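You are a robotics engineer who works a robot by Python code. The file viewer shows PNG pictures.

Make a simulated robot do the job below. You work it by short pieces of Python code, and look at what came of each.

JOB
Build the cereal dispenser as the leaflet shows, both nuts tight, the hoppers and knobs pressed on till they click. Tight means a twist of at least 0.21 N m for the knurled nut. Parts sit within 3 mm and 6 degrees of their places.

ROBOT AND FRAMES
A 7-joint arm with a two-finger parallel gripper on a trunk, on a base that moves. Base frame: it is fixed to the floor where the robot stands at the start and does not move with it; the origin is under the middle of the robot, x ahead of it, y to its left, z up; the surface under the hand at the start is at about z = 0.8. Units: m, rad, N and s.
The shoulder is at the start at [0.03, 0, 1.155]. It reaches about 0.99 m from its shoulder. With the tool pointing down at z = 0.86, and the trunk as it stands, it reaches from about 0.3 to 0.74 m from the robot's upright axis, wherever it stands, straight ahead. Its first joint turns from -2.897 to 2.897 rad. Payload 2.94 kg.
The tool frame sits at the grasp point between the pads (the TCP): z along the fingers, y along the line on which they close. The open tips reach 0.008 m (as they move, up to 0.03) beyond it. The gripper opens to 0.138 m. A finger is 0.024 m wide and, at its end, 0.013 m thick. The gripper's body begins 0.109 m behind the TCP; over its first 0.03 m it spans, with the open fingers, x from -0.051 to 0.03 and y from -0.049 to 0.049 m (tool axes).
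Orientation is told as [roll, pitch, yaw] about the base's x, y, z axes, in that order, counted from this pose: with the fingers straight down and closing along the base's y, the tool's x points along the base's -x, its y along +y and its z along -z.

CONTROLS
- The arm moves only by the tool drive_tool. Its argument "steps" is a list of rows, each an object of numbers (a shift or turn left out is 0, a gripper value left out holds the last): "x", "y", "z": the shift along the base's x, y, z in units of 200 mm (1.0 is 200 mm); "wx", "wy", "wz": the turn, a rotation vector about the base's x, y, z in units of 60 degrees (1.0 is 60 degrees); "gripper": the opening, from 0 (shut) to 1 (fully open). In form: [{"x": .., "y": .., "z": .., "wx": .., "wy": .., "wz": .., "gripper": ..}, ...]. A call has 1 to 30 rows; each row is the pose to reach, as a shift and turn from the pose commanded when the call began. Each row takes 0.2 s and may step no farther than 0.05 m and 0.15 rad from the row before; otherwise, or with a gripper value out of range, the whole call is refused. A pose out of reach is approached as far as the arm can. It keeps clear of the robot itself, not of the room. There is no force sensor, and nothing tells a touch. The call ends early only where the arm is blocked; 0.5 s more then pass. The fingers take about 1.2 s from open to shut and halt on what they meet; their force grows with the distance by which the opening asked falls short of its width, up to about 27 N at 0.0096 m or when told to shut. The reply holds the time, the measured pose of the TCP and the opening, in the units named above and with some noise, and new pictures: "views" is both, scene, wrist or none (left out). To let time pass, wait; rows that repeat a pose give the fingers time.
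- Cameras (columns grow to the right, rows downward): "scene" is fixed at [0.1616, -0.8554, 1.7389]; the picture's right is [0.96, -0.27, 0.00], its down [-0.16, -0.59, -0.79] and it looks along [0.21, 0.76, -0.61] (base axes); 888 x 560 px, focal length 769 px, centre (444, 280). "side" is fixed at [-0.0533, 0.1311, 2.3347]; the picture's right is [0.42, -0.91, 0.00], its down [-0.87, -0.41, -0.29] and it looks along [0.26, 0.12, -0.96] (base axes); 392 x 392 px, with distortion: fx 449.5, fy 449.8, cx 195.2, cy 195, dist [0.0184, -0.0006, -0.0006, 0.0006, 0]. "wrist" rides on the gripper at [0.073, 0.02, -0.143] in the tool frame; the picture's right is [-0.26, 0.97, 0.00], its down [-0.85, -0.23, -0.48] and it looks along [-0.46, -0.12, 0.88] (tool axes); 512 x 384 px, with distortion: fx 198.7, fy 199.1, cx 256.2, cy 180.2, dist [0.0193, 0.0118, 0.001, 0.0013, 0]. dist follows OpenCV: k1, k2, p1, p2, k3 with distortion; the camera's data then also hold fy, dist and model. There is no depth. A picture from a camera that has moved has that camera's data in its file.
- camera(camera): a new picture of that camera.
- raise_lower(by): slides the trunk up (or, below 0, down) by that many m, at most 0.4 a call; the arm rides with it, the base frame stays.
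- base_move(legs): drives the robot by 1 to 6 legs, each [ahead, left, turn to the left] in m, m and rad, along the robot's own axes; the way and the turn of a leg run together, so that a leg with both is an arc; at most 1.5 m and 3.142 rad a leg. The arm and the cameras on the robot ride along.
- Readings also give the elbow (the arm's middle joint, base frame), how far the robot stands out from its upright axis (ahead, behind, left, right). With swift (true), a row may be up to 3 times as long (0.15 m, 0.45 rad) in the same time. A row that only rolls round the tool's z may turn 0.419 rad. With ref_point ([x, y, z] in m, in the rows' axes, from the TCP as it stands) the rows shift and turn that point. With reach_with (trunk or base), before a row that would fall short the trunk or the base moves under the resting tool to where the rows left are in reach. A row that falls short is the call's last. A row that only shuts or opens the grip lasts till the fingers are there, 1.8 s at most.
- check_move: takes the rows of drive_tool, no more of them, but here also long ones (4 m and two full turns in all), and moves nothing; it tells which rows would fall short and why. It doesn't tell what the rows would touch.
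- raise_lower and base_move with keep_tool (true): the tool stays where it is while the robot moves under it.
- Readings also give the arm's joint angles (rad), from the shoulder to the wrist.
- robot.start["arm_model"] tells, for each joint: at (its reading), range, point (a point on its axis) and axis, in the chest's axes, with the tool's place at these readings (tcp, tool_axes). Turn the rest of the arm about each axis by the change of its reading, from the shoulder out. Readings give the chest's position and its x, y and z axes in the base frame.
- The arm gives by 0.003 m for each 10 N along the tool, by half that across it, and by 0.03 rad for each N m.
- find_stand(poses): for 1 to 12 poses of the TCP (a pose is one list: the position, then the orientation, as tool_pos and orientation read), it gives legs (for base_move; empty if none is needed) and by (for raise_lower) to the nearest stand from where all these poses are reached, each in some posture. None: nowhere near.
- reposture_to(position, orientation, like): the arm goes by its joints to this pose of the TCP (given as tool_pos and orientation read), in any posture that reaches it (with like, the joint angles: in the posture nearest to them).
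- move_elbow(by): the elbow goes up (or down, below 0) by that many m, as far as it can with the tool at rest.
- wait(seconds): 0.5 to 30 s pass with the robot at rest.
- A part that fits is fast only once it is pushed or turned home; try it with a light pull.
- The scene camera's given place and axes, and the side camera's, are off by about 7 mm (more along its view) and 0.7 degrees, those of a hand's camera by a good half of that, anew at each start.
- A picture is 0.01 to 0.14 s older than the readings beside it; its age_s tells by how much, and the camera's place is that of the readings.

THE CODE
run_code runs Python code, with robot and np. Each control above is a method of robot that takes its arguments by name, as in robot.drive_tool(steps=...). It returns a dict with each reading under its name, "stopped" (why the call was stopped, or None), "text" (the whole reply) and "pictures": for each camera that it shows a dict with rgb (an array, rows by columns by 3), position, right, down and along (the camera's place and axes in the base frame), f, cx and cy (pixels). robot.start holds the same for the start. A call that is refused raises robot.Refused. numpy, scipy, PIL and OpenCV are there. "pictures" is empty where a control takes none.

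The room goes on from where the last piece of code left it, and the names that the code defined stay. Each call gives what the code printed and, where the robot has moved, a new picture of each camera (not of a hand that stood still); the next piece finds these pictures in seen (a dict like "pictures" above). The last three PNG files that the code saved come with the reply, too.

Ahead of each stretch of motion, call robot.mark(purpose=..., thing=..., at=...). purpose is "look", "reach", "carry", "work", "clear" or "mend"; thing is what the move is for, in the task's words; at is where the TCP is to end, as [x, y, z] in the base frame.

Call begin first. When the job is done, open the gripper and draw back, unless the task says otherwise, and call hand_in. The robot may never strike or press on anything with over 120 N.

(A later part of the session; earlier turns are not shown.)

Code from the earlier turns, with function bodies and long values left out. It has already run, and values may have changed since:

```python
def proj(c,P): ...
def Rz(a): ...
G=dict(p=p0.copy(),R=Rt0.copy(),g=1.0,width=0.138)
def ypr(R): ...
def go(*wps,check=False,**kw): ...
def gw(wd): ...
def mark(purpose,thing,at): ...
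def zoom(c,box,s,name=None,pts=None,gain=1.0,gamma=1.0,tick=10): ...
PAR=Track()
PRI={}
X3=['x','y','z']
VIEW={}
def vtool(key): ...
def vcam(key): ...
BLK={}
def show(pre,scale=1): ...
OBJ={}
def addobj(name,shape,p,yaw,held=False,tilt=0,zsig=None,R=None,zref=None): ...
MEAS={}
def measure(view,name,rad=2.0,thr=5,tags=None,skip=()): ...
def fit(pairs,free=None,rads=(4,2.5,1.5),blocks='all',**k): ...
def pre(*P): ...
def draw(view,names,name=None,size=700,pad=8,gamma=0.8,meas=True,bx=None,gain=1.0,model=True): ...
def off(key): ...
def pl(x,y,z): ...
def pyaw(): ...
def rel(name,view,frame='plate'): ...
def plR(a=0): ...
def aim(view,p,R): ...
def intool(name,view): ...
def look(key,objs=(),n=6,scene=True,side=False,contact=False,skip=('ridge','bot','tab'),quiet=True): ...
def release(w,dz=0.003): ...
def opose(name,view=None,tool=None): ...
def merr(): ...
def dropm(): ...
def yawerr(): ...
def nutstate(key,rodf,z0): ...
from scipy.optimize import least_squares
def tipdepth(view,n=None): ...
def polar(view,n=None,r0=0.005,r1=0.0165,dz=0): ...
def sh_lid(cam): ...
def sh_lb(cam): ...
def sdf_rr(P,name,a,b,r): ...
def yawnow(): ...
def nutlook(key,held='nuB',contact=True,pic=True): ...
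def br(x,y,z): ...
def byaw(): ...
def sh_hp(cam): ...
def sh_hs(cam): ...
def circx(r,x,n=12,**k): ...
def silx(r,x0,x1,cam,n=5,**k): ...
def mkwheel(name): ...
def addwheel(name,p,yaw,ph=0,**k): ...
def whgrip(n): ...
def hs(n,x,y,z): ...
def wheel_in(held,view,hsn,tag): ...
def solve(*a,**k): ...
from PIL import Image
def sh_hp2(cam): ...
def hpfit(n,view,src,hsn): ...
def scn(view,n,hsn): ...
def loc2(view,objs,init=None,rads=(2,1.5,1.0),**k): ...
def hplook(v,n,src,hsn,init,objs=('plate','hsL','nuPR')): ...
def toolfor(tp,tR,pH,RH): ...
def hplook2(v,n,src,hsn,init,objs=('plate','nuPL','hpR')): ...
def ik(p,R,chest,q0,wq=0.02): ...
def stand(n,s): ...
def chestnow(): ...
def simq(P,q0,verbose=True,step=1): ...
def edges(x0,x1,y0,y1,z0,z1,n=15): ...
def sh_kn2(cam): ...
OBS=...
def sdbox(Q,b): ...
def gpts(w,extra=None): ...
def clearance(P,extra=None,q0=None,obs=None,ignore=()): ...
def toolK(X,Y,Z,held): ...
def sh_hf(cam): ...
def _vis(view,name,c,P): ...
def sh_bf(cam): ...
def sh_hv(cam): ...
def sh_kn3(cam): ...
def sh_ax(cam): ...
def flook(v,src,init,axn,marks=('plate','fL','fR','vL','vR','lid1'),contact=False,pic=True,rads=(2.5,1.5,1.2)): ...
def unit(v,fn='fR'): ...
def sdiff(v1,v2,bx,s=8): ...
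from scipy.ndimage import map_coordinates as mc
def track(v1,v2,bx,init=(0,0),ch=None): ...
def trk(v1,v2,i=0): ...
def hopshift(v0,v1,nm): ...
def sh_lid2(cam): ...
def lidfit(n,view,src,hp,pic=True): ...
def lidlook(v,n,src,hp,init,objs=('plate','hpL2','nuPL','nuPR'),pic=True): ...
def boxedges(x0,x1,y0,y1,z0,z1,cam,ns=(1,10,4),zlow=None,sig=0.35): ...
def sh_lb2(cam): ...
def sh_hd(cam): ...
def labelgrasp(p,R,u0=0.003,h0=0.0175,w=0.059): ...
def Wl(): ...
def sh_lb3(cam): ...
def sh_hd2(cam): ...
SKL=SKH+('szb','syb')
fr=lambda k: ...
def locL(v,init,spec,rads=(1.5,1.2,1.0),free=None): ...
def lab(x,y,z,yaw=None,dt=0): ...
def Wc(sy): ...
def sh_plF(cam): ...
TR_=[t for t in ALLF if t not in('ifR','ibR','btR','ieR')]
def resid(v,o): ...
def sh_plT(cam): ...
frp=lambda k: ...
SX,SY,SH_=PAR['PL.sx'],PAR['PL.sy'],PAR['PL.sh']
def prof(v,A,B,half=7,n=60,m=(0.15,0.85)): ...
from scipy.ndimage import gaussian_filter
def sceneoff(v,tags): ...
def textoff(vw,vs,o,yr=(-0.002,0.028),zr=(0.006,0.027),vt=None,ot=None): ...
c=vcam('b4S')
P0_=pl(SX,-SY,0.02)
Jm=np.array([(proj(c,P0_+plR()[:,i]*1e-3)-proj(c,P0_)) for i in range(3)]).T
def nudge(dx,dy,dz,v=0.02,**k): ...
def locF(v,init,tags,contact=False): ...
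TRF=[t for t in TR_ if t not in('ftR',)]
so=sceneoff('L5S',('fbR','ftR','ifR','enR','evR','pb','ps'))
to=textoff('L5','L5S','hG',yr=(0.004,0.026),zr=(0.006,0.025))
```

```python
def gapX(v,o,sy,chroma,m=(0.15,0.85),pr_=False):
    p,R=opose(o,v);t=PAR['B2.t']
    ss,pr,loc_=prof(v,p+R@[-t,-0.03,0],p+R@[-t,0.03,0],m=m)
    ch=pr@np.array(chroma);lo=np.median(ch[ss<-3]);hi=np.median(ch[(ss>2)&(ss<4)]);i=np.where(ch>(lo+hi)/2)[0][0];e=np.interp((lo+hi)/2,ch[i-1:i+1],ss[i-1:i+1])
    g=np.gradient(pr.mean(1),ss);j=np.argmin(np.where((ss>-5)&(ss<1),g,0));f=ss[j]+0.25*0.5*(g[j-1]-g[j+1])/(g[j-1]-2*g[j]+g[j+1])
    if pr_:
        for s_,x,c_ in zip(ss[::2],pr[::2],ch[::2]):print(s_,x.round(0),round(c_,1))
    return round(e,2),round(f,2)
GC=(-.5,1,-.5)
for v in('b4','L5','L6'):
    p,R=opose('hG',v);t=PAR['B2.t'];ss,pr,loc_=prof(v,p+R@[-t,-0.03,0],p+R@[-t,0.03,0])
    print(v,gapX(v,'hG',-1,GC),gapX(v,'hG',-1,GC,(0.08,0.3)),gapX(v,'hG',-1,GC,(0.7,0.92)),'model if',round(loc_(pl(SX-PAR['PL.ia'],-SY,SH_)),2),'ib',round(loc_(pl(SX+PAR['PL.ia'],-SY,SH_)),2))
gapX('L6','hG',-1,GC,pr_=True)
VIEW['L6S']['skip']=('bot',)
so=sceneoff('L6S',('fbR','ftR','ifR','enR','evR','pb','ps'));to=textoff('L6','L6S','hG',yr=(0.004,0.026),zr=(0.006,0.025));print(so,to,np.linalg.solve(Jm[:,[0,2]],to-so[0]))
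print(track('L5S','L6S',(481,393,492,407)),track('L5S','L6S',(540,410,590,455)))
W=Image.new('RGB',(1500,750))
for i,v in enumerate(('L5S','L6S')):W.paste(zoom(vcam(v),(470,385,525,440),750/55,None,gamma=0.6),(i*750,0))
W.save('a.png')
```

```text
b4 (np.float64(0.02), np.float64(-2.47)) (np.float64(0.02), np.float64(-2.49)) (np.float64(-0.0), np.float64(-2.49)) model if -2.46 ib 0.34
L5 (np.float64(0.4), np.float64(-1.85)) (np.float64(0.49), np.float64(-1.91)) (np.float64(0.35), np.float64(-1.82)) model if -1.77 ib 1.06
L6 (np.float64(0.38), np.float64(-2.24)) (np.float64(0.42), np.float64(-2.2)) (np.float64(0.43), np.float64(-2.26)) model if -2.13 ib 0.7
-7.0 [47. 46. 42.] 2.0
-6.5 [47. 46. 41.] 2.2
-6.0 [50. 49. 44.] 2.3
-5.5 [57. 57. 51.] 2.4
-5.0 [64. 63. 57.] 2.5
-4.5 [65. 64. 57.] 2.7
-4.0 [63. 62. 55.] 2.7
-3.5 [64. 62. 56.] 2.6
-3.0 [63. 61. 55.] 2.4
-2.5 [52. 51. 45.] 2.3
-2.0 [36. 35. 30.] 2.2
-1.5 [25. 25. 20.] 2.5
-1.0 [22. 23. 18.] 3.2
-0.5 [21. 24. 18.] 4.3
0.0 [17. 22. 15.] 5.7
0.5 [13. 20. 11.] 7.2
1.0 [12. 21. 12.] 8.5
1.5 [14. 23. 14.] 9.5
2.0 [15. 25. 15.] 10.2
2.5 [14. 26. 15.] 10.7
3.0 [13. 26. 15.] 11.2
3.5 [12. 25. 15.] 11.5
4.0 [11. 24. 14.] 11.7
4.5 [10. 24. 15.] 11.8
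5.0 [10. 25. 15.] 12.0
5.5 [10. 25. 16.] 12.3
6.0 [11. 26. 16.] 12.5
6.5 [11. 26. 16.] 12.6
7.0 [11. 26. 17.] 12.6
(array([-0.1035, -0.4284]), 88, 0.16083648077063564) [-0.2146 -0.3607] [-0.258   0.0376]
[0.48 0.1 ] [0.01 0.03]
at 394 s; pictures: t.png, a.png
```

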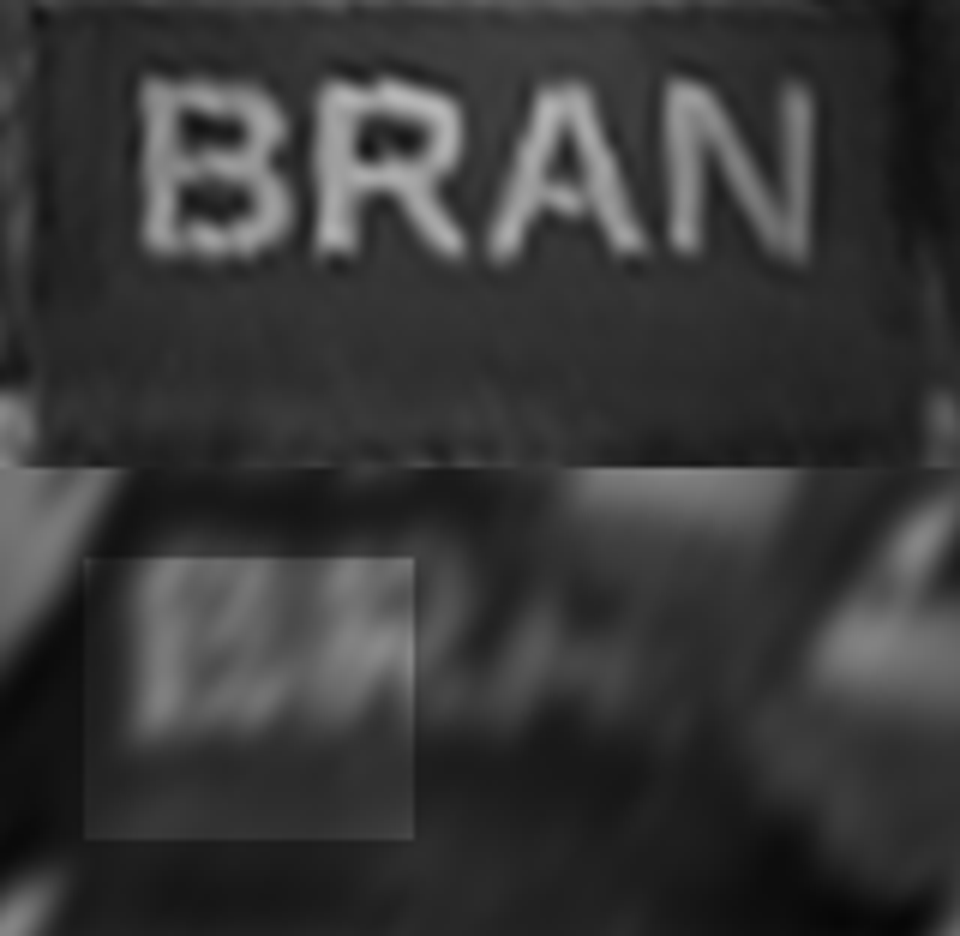

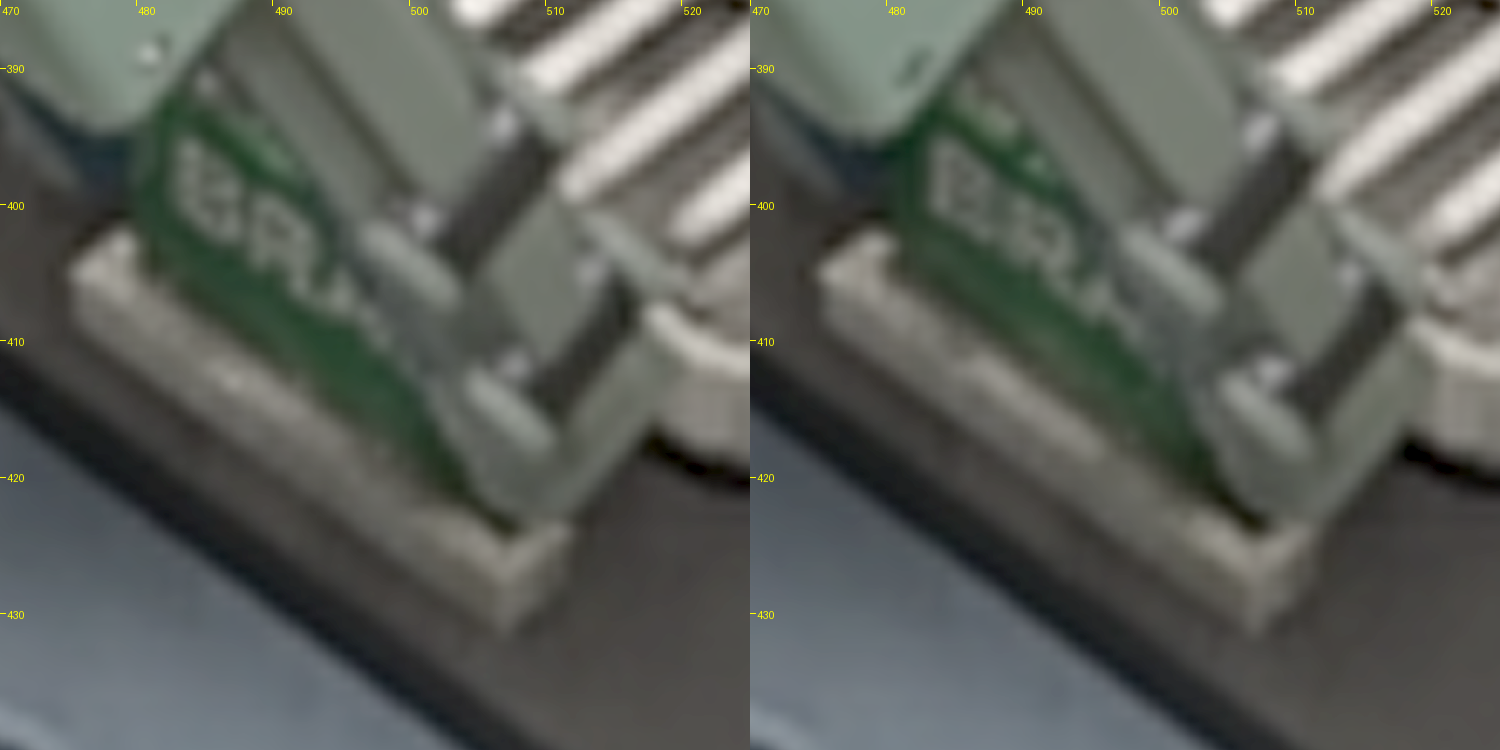

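```python
mark('mend','green BRAN label',lab(SX,-SY,0.007)['p'])
go(dict(p=G['p']+[0,0,0.0032],b=0.001),dict(p=G['p']+[0,0,0.0032]+plR()@[-0.0011,0,0],v=0.004),v=0.012)
print(merr())
locF('L7','L6',TRF,contact=True)
print(rel('hG','L7'),gapX('L7','hG',-1,GC))
draw('L7',['hG'],'a.png',1300,bx=(210,120,295,185),gamma=0.6)
```

```text
t 394.5 stop None | p [ 0.4596 -0.0591  0.8759] ypr [28.26 26.91 -0.51] | err mm [1.  0.6 0.2] deg [ 0.06 -0.22 -0.06] | w 0.0601 | q [1.34, 1.016, 1.005, 1.97, -0.991, 0.44, -0.319] chest z 1.1538
[ 0.2172 -0.0287  0.9089]
L7 mean err [ 0.2 -0.   0.9] [ 0.09 -0.12  0.04]
L7. x=-0.0016(0.0001) y=-0.0012(0.0001) z=-0.0007(0.0001) a=0.0007(0.0009) b=0.0009(0.0013) c=0.0001(0.0007)
L7 plF pb:30,-0.01±0.07 pt:30,0.31±0.20 ps:16,0.02±0.05 fbL:14,0.15±0.10 ftL:14,0.05±0.08 ifL:14,0.01±0.07 ibL:14,-0.03±0.08 btL:14,-0.06±0.08 enL:6,0.00±0.13 evL:6,0.20±0.34 ieL:2,-0.04±0.21 fbR:14,0.16±0.07 enR:6,-0.27±0.10 evR:6,0.19±0.04
(array([-0.0556, -0.0559,  0.0101]), array([ 0.0426, -0.1221,  0.0841])) (np.float64(0.38), np.float64(-1.78))
at 394 s; pictures: scene, wrist, side, a.png
```

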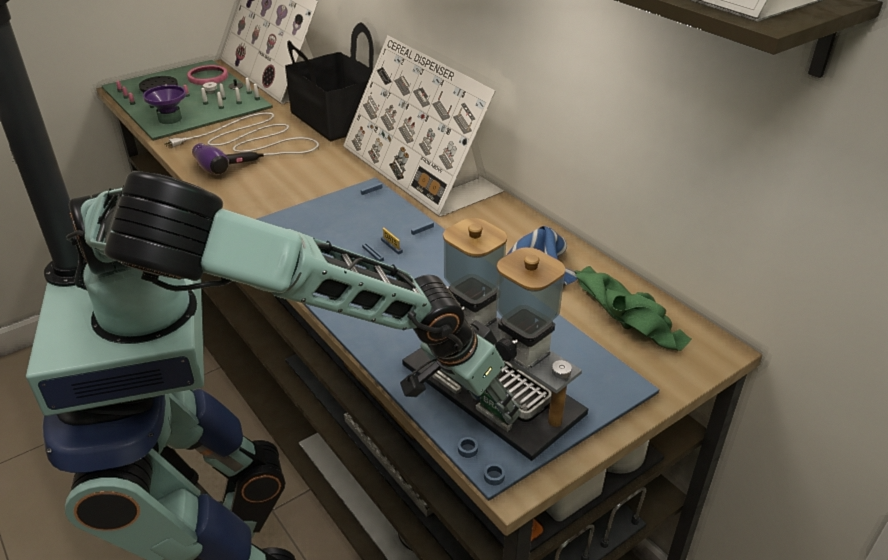

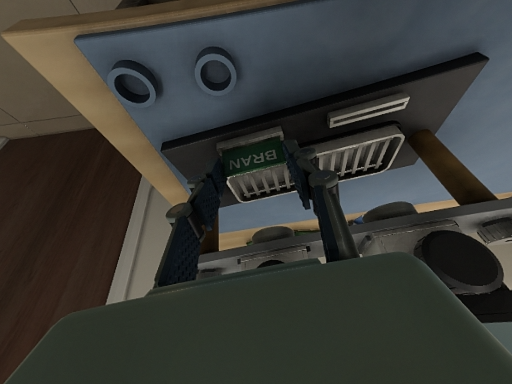

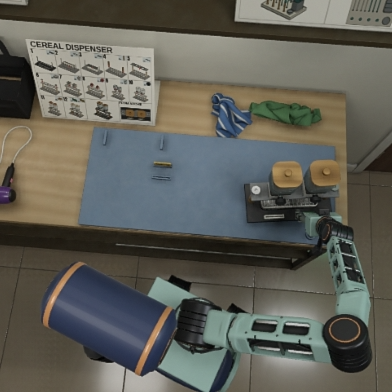

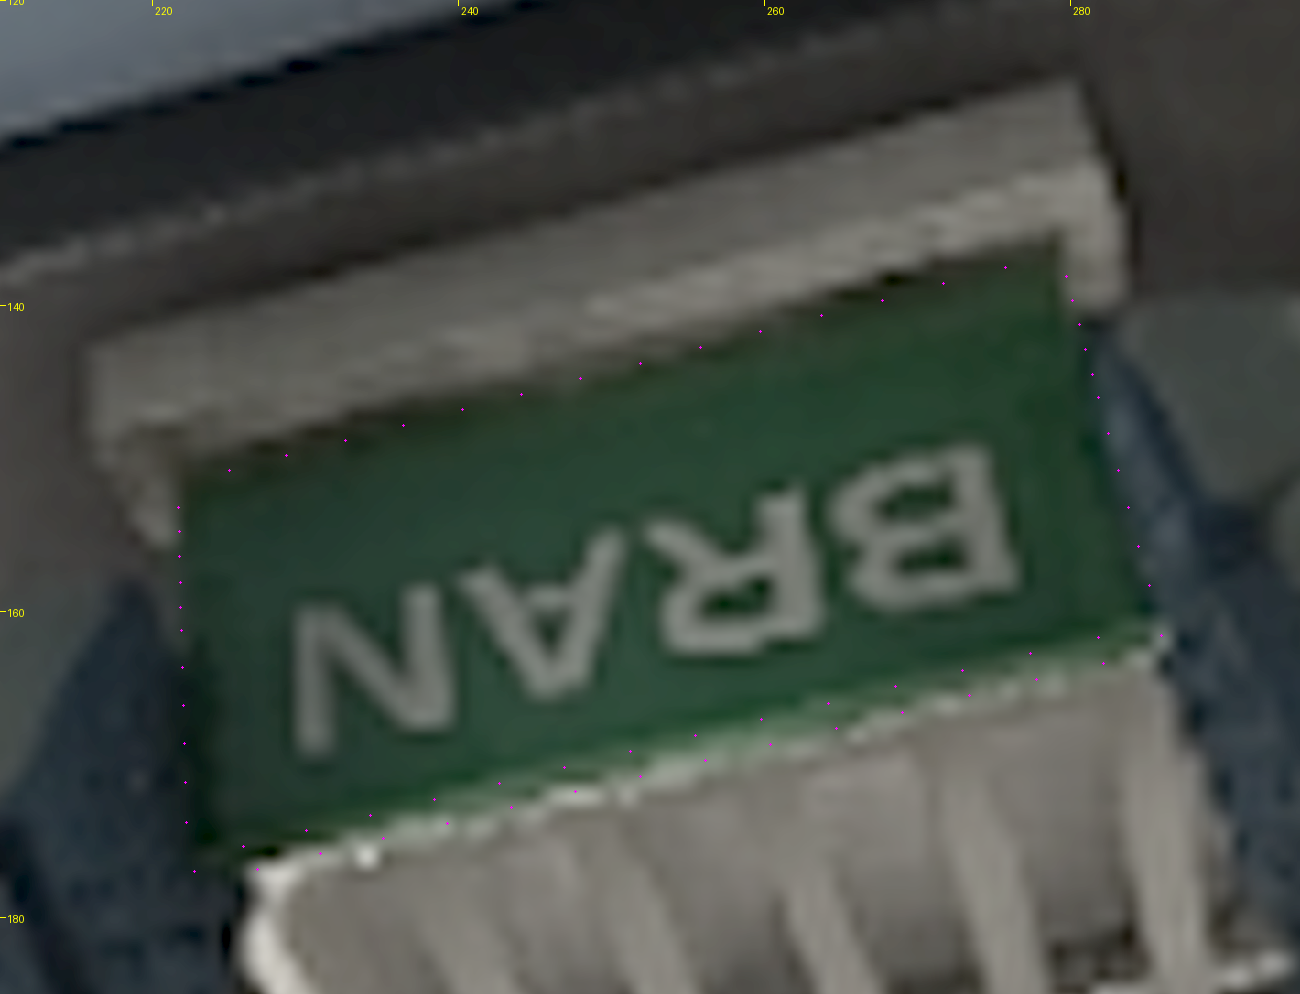

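```python
nudge(-1.6,-0.1,0,v=0.004)
print(merr())
locF('L8','L7',TRF,contact=True)
print(rel('hG','L8'),gapX('L8','hG',-1,GC))
draw('L8',['hG'],'a.png',1300,bx=(210,120,295,185),gamma=0.6)
```

```text
t 395.1 stop None | p [ 0.4571 -0.0603  0.8736] ypr [28.38 26.77 -0.45] | err mm [-0.1  0.2 -2. ] deg [ 0.04 -0.07  0.08] | w 0.0601 | q [1.342, 1.018, 1.004, 1.974, -0.993, 0.436, -0.321] chest z 1.1538
[-0.0168  0.3588 -0.6478]
L8 mean err [-0.   0.4 -0.6] [ 0.09 -0.09  0.14]
L8. x=-0.0009(0.0001) y=-0.0013(0.0001) z=-0.0001(0.0001) a=0.0001(0.0009) b=0.0003(0.0013) c=0.0010(0.0007)
L8 plF pb:30,-0.05±0.08 pt:30,0.35±0.21 ps:15,0.02±0.05 fbL:14,0.18±0.08 ftL:14,0.03±0.08 ifL:14,0.00±0.11 ibL:14,-0.09±0.12 btL:14,-0.05±0.09 enL:6,0.05±0.24 evL:6,0.39±0.44 ieL:2,-0.15±0.08 fbR:14,0.16±0.09 enR:6,-0.09±0.21 evR:6,0.12±0.06
(array([-0.0566, -0.0559,  0.0091]), array([ 0.1964, -0.1067,  0.0468])) (np.float64(0.33), np.float64(-0.27))
at 395 s; pictures: scene, wrist, side, a.png
```

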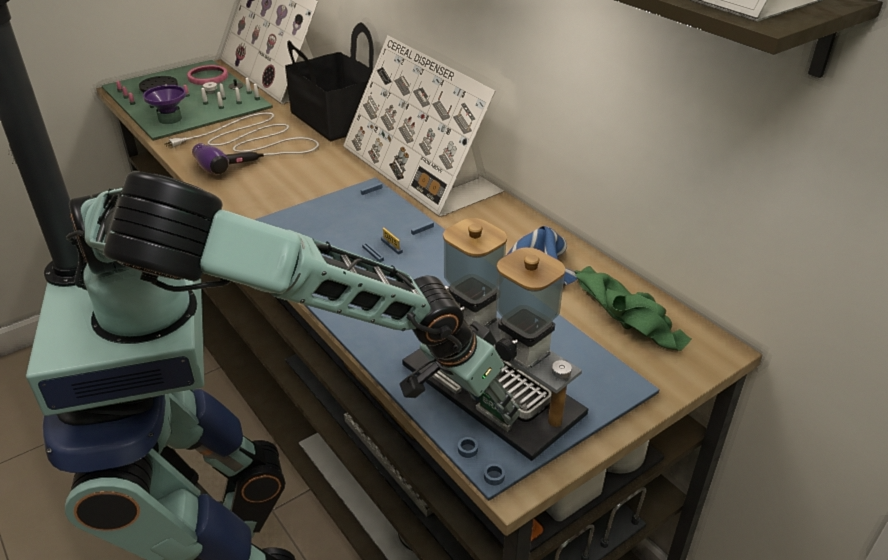

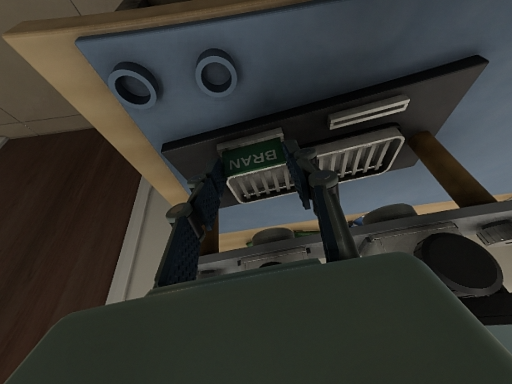

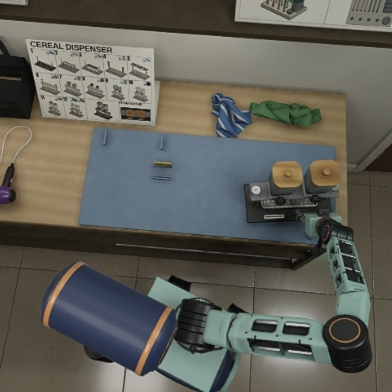

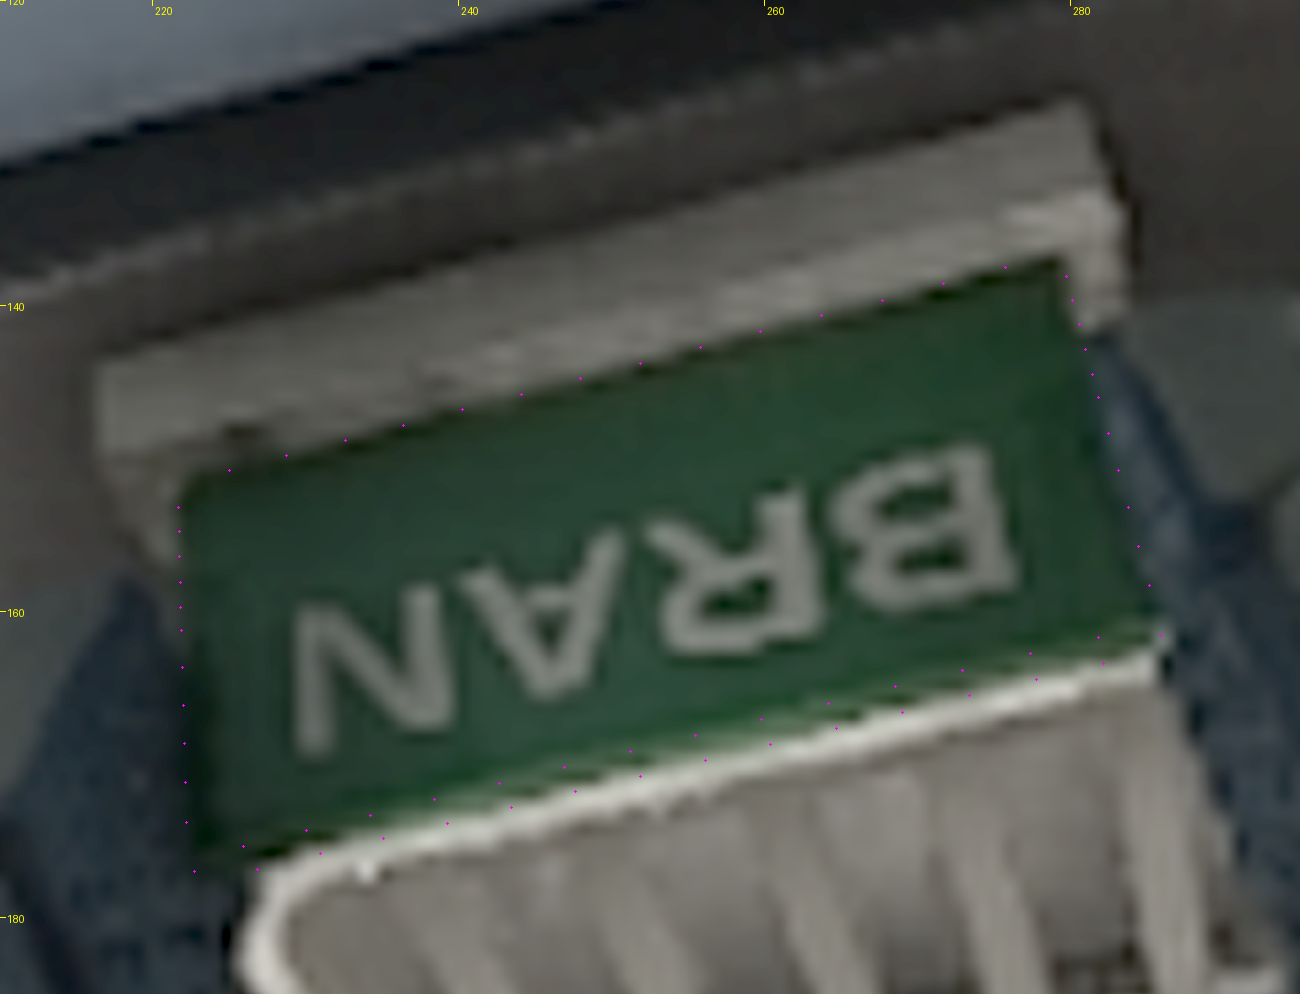

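```python
mark('carry','green BRAN label',G['p']-[0,0,0.009])
nudge(0.3,0,-8.6,v=0.012)
print(merr())
locF('L9','L8',TRF,contact=True)
print(rel('hG','L9'))
draw('L9',['hG'],'a.png',1300,bx=(200,120,305,195),gamma=0.6)
```

```text
t 396.1 stop None | p [ 0.4598 -0.0616  0.8671] ypr [28.25 26.79 -0.29] | err mm [ 2.3 -1.2  0.1] deg [ 0.17 -0.02  0.02] | w 0.0601 | q [1.33, 1.028, 0.984, 1.967, -1.004, 0.424, -0.319] chest z 1.1539
[ 0.9379 -0.8805  0.4026]
L9 mean err [ 0.9 -0.9  0.4] [ 0.13 -0.1   0.11]
L9. x=-0.0019(0.0001) y=-0.0008(0.0001) z=-0.0005(0.0001) a=-0.0001(0.0009) b=0.0004(0.0013) c=0.0014(0.0008)
L9 plF pb:30,-0.06±0.08 pt:30,0.36±0.19 ps:16,0.03±0.12 fbL:14,0.16±0.08 ftL:14,0.03±0.08 ifL:14,0.04±0.08 ibL:14,-0.07±0.10 btL:14,-0.11±0.09 enL:6,0.00±0.16 evL:5,0.51±0.25 ieL:2,-0.20±0.14 fbR:14,0.21±0.10 enR:4,0.29±0.35 evR:6,0.10±0.09
(array([-0.0567, -0.0566,  0.0012]), array([ 0.1909, -0.1253,  0.0763]))
at 396 s; pictures: scene, wrist, side, a.png
```

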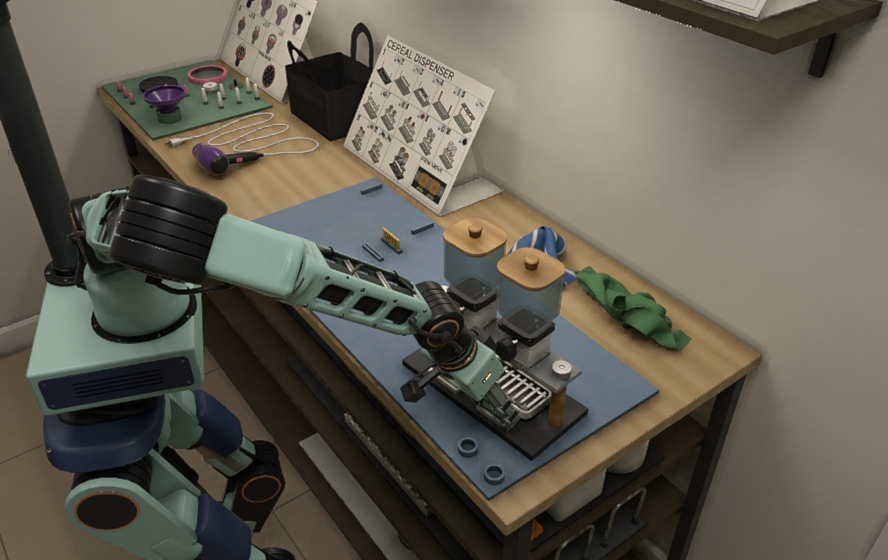

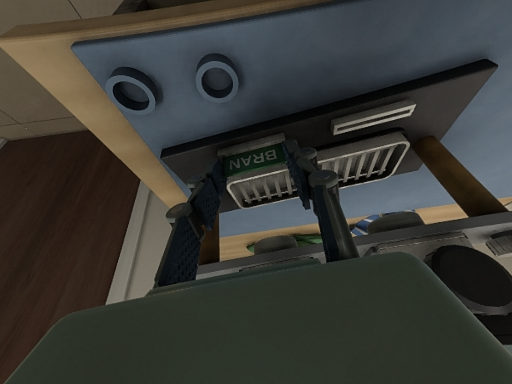

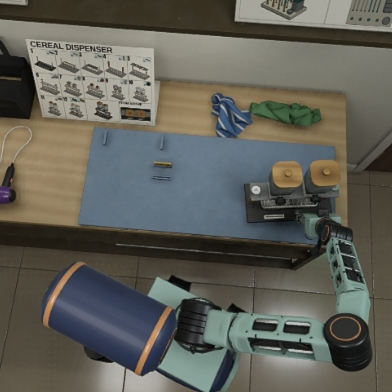

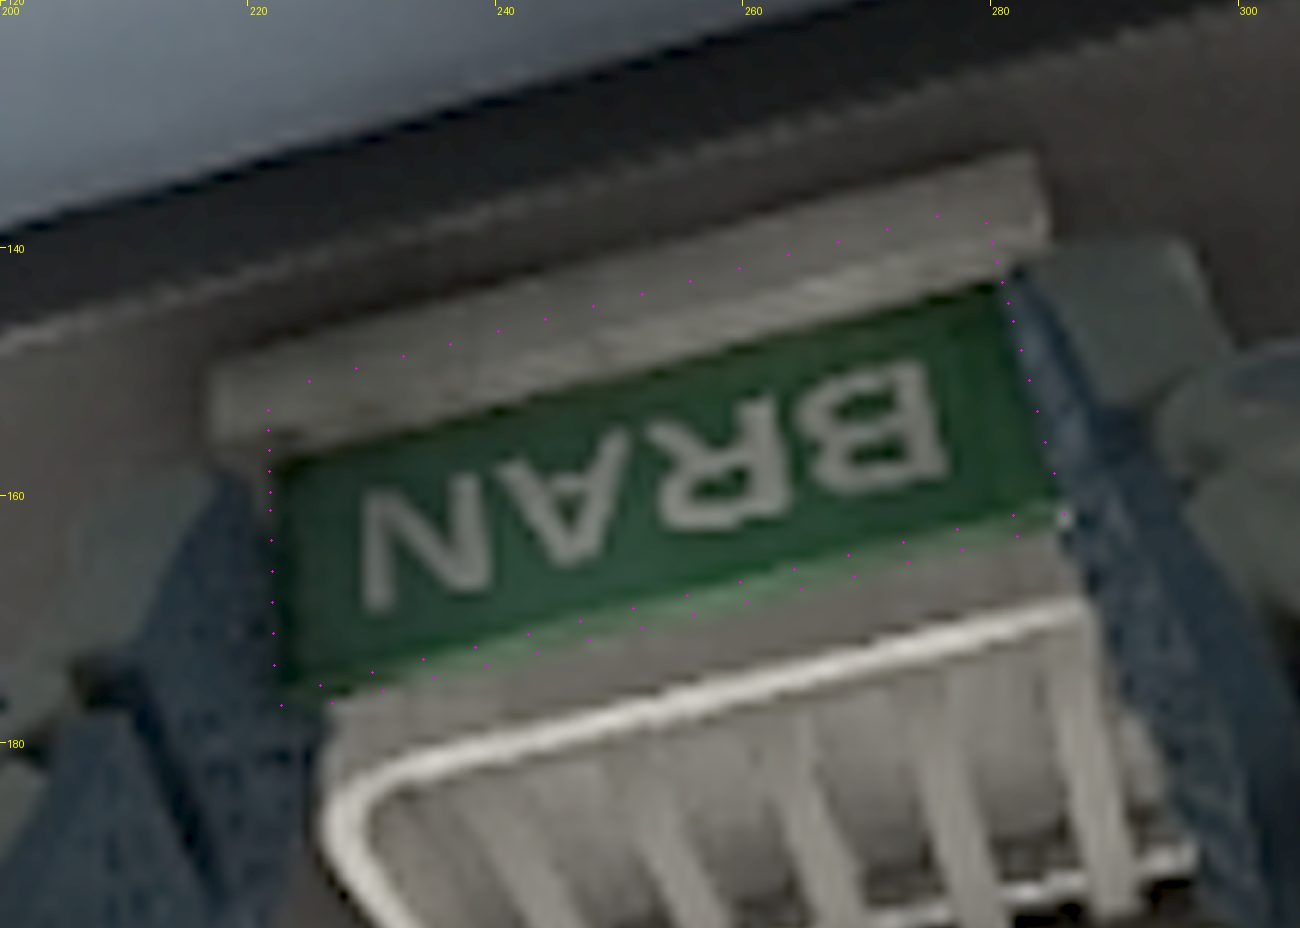

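```python
OBS['labR']=(SX-0.002,SX+0.002,-SY-0.03,-SY+0.03,0,0.032)
py,Ry=labelgrasp(*opose('BY'),u0=0.002,h0=0.018);print(py,ypr(Ry))
DY=off('b2')[0];print(DY,off('b1')[0],off('b3')[0],off('L5')[0])
p0=G['p'].copy()
def Wy():
    return [dict(p=p0+plR()@[-0.016,0,0.034],v=0.1,b=0.012),dict(**lab(-0.074,-SY+0.035,0.043),b=0.02),dict(**lab(-0.078,0.13,0.045,dt=3),b=0.05),dict(**lab(-0.03,0.27,0.045,yaw=24,dt=10),g=gw(0.078),b=0.07),dict(p=py+DY+[0,0,0.04],R=Ry,b=0.03),dict(p=py+DY+[0,0,0.022],v=0.1)]
G0=dict(G);G['g']=gw(0.073)
P=go(*Wy(),v=0.19,w=0.6,check=True);clearance(P);q=simq(P,G['q'],step=3)
G.update(G0)
```

```text
[0.4082 0.4714 0.8533] [20.8054 27.      0.    ]
[0.001  0.0004 0.0022] [0.0016 0.0009 0.0013] [0.0005 0.0005 0.0017] [0.0021 0.0018 0.0013]
20 rows: every row is in reach
{'hpR': (0.045, 0), 'hpL': (0.045, 8), 'hsR': (0.042, 0), 'hsL': (0.04, 7), 'axR': (0.047, 3), 'axL': (0.045, 6), 'br': (0.02, 9), 'nuR': (0.036, 0), 'nuL': (0.028, 9), 'tray': (0.019, 0), 'plate': (0.026, 0), 'table': (0.038, 0), 'knR': (0.03, 3), 'knL': (0.026, 7), 'lidR': (0.071, 3), 'lidL': (0.063, 7), 'labR': (0.006, 0)}
0 tcp [-0.071 -0.056  0.057] q [ 1.36  1.01  1.01  1.98 -0.99  0.44 -0.33] e 0.000 d 0.446 elb [-0.46  0.03  0.51]
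3 tcp [-0.083 -0.     0.088] q [ 1.4   0.85  1.06  2.17 -0.97  0.37 -0.23] e 0.000 d 0.392 elb [-0.47  0.07  0.56]
6 tcp [-0.083  0.11   0.089] q [ 1.11  0.52  0.86  2.44 -0.97  0.09  0.08] e 0.000 d 0.308 elb [-0.38  0.14  0.63]
9 tcp [-0.053  0.216  0.09 ] q [ 0.35  0.32  0.45  2.51 -0.76  0.02  0.36] e 0.000 d 0.285 elb [-0.3   0.24  0.66]
12 tcp [0.006 0.306 0.087] q [-0.35  0.36  0.08  2.4  -0.67  0.06  0.68] e 0.000 d 0.321 elb [-0.24  0.32  0.66]
15 tcp [0.087 0.381 0.079] q [-0.79  0.51 -0.17  2.2  -0.59  0.05  0.86] e 0.000 d 0.384 elb [-0.2   0.39  0.63]
18 tcp [0.145 0.435 0.063] q [-0.97  0.66 -0.26  2.01 -0.54  0.07  0.96] e 0.000 d 0.439 elb [-0.18  0.44  0.6 ]
19 tcp [0.145 0.436 0.055] q [-0.99  0.68 -0.27  2.   -0.53  0.05  0.97] e 0.000 d 0.440 elb [-0.17  0.45  0.59]
at 396 s; pictures: scene, wrist, side
```

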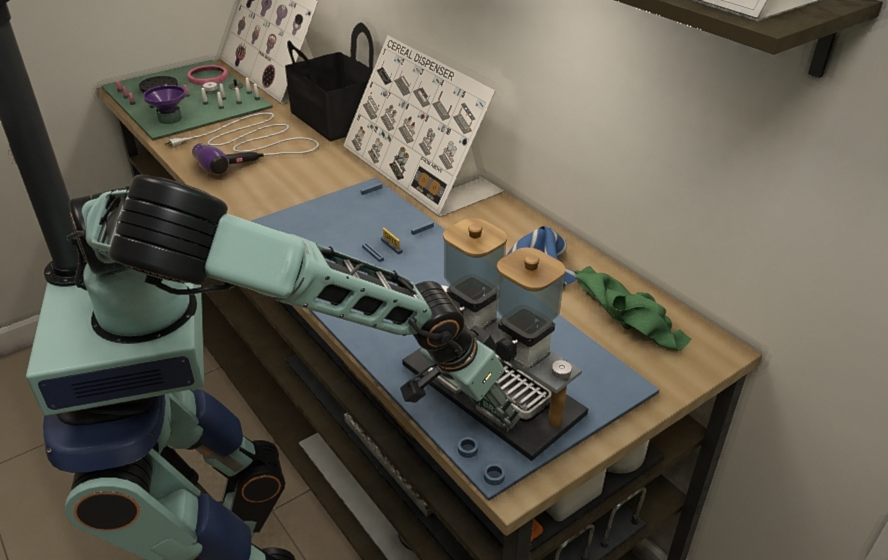

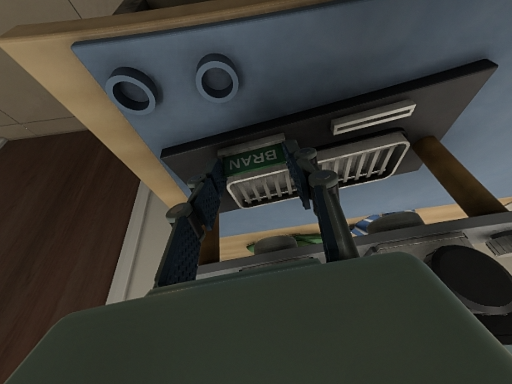

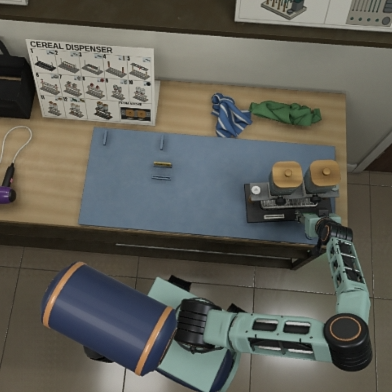

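```python
mark('clear','green BRAN label',p0+plR()@[-0.016,0,0.034])
release(0.073,0.0005)
locF('L10','L9',TRF)
addobj('lbG','label3',pl(SX,-SY,0),pyaw(),tilt=0.05,zsig=0.003);OBJ['lbG']['nofinger']=True
fit([('L10','lbG')],free=lambda k:k in('lbG.x','lbG.y','lbG.z','lbG.c','lbG.a'),rads=(1.5,1.0),tags=('cy','sz','sy'),blocks=None) if False else None
draw('L10',['lbG'],'a.png',1300,bx=(200,120,305,195),gamma=0.6)
```

```text
t 396.9 stop None | p [ 0.4578 -0.0612  0.8661] ypr [28.32 26.73 -0.46] | err mm [ 0.3 -0.9 -1.5] deg [ 0.01 -0.04  0.03] | w 0.0731 | q [1.332, 1.03, 0.983, 1.967, -1.004, 0.424, -0.321] chest z 1.1538
L10 mean err [-0.3 -1.  -1. ] [ 0.1  -0.08  0.1 ]
L10. x=-0.0014(0.0001) y=-0.0017(0.0001) z=-0.0011(0.0001) a=0.0007(0.0009) b=0.0007(0.0013) c=0.0013(0.0008)
L10 plF pb:30,-0.05±0.07 pt:30,0.36±0.24 ps:14,0.05±0.05 fbL:14,0.19±0.08 ftL:14,0.04±0.07 ifL:14,0.01±0.08 ibL:14,-0.01±0.10 btL:14,-0.06±0.09 enL:6,0.05±0.20 evL:6,0.21±0.31 ieL:2,-0.03±0.28 fbR:14,0.21±0.10 enR:6,-0.06±0.06 evR:6,-0.03±0.05
at 397 s; pictures: scene, wrist, side, a.png
```

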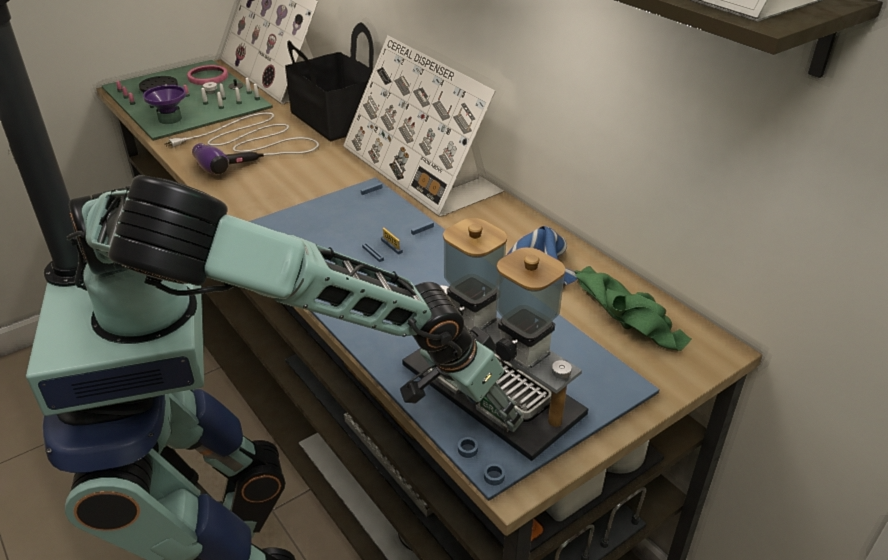

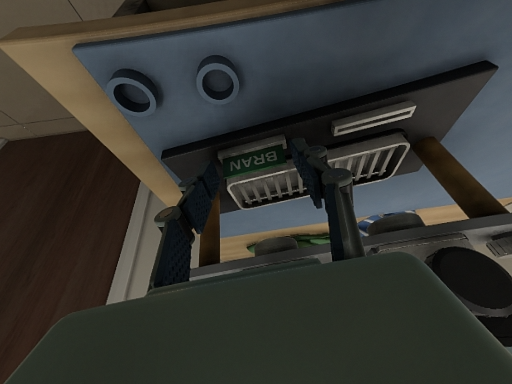

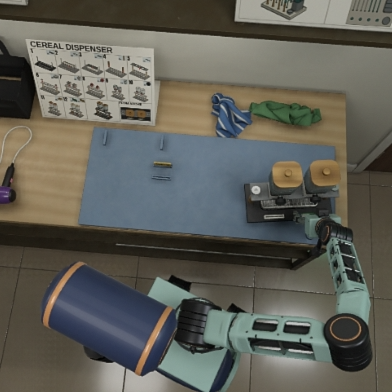

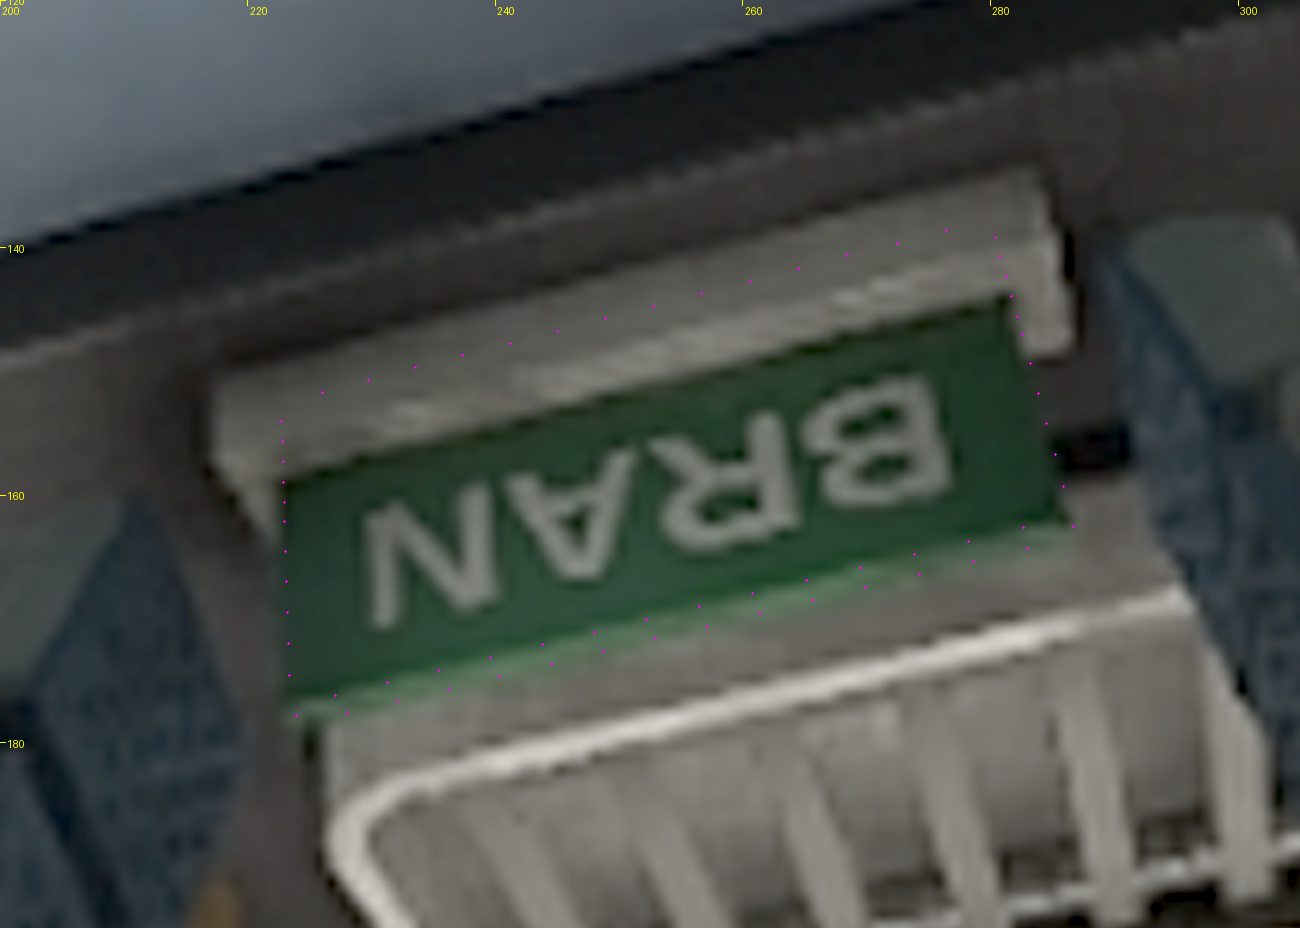

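```python
DY=np.array([0.0010,0.0006,0.0017])
p0=G['p'].copy()
mark('reach','yellow OATS label',py)
go(*Wy(),v=0.19,w=0.6)
look('M1',[],skip=SKL)
for a in X3:PRI['M1.'+a]=(0,0.002)
locL('M1','b1',dict(BY={},HY=dict(thr=3),HG=dict(thr=3)),rads=(2.5,1.5,1.2,1.0))
print(intool('BY','M1'),off('M1')[0])
draw('M1',['BY','HG','HY'],'a.png',1100,pad=25)
```

```text
t 401.4 stop None | p [0.4108 0.4708 0.8754] ypr [20.82 27.01 -0.18] | err mm [ 1.6 -1.2 -1.6] deg [-0.14 -0.06 -0.07] | w 0.078 | q [-0.995, 0.686, -0.284, 2.007, -0.463, 0.042, 0.897] chest z 1.1538
M1 mean err [ 0.5 -1.6 -0.4] [-0.13 -0.1   0.04]
M1. x=-0.0003(0.0002) y=-0.0013(0.0001) z=-0.0006(0.0002) a=0.0006(0.0014) b=-0.0011(0.0014) c=0.0003(0.0013)
[('BY', 40, 0.08), ('HY', 28, 0.12), ('HG', 28, 0.14)]
(array([0.0208, 0.0019, 0.0645]), array([-0.0698, 26.9827,  0.134 ])) [0.0001 0.0021 0.0007]
at 401 s; pictures: scene, wrist, side, a.png
```

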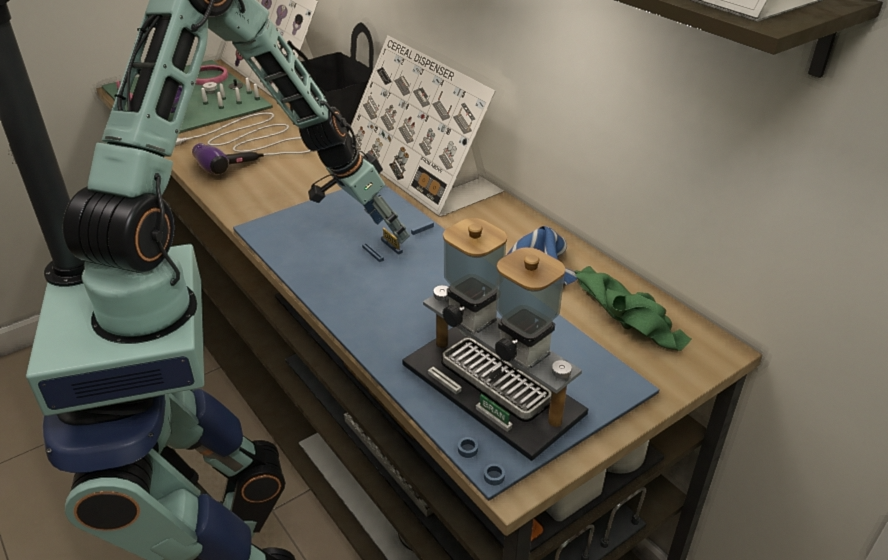

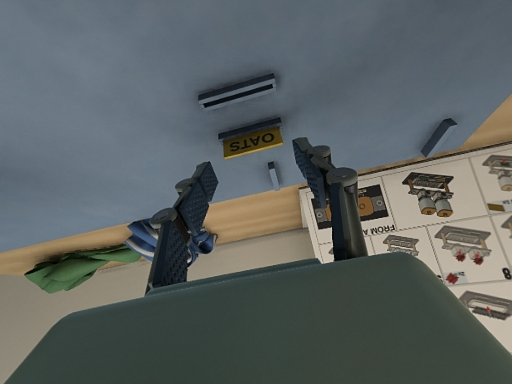

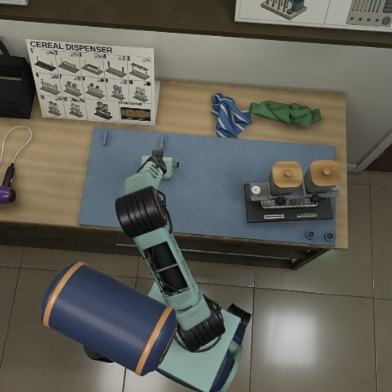

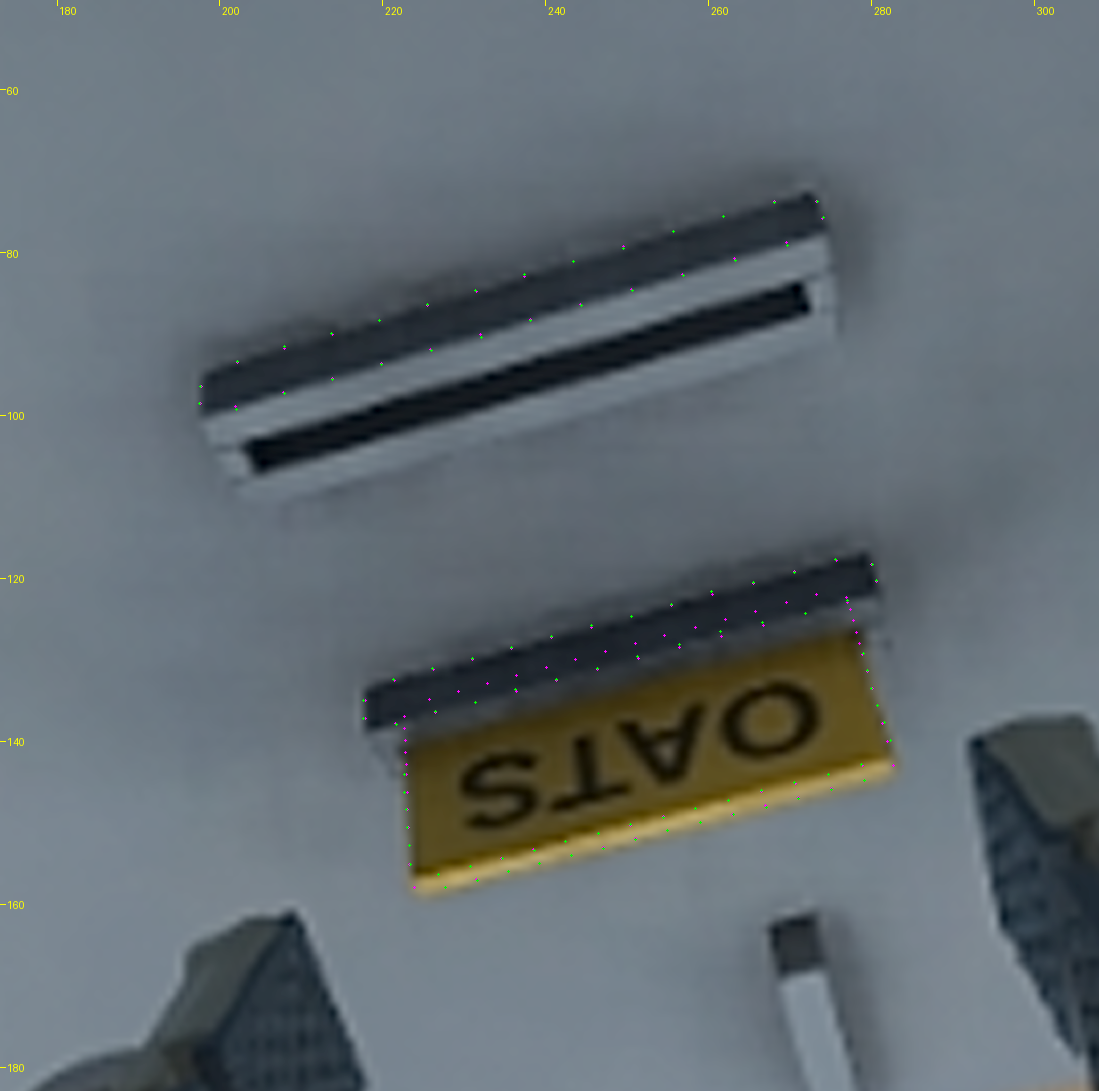

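```python
go(dict(**aim('M1',py+Rz(20.8)@[0.0003,-0.0003,-0.0003],Ry),g=gw(0.072)),v=0.06)
look('M2',[],skip=SKL)
locL('M2','M1',dict(BY={},HY=dict(thr=3),HG=dict(thr=3)),rads=(2,1.5,1.2,1.0))
print(intool('BY','M2'),intool('BG','b2'),(vtool('M2')[0]-py)*1000)
draw('M2',['BY','HG','HY'],'a.png',1100,pad=15)
```

```text
t 402.4 stop None | p [0.4099 0.4731 0.8537] ypr [20.77 27.05 -0.14] | err mm [ 1.2 -0.2 -0.1] deg [-0.19 -0.26 -0.04] | w 0.0717 | q [-1.023, 0.75, -0.311, 1.993, -0.445, -0.007, 0.909] chest z 1.1538
M2 mean err [ 0.9 -0.1  0.4] [-0.16 -0.3   0.13]
M2. x=-0.0006(0.0001) y=-0.0006(0.0001) z=-0.0011(0.0002) a=0.0004(0.0014) b=-0.0014(0.0014) c=-0.0001(0.0013)
[('BY', 40, 0.11), ('HY', 26, 0.17), ('HG', 28, 0.21)]
(array([ 0.0105, -0.0009,  0.0434]), array([-0.0727, 27.0404,  0.1022])) (array([ 0.01  , -0.    ,  0.0431]), array([ 0.2869, 26.7032,  0.5468])) [ 0.3279  1.2142 -0.4937]
at 402 s; pictures: scene, wrist, side, a.png
```

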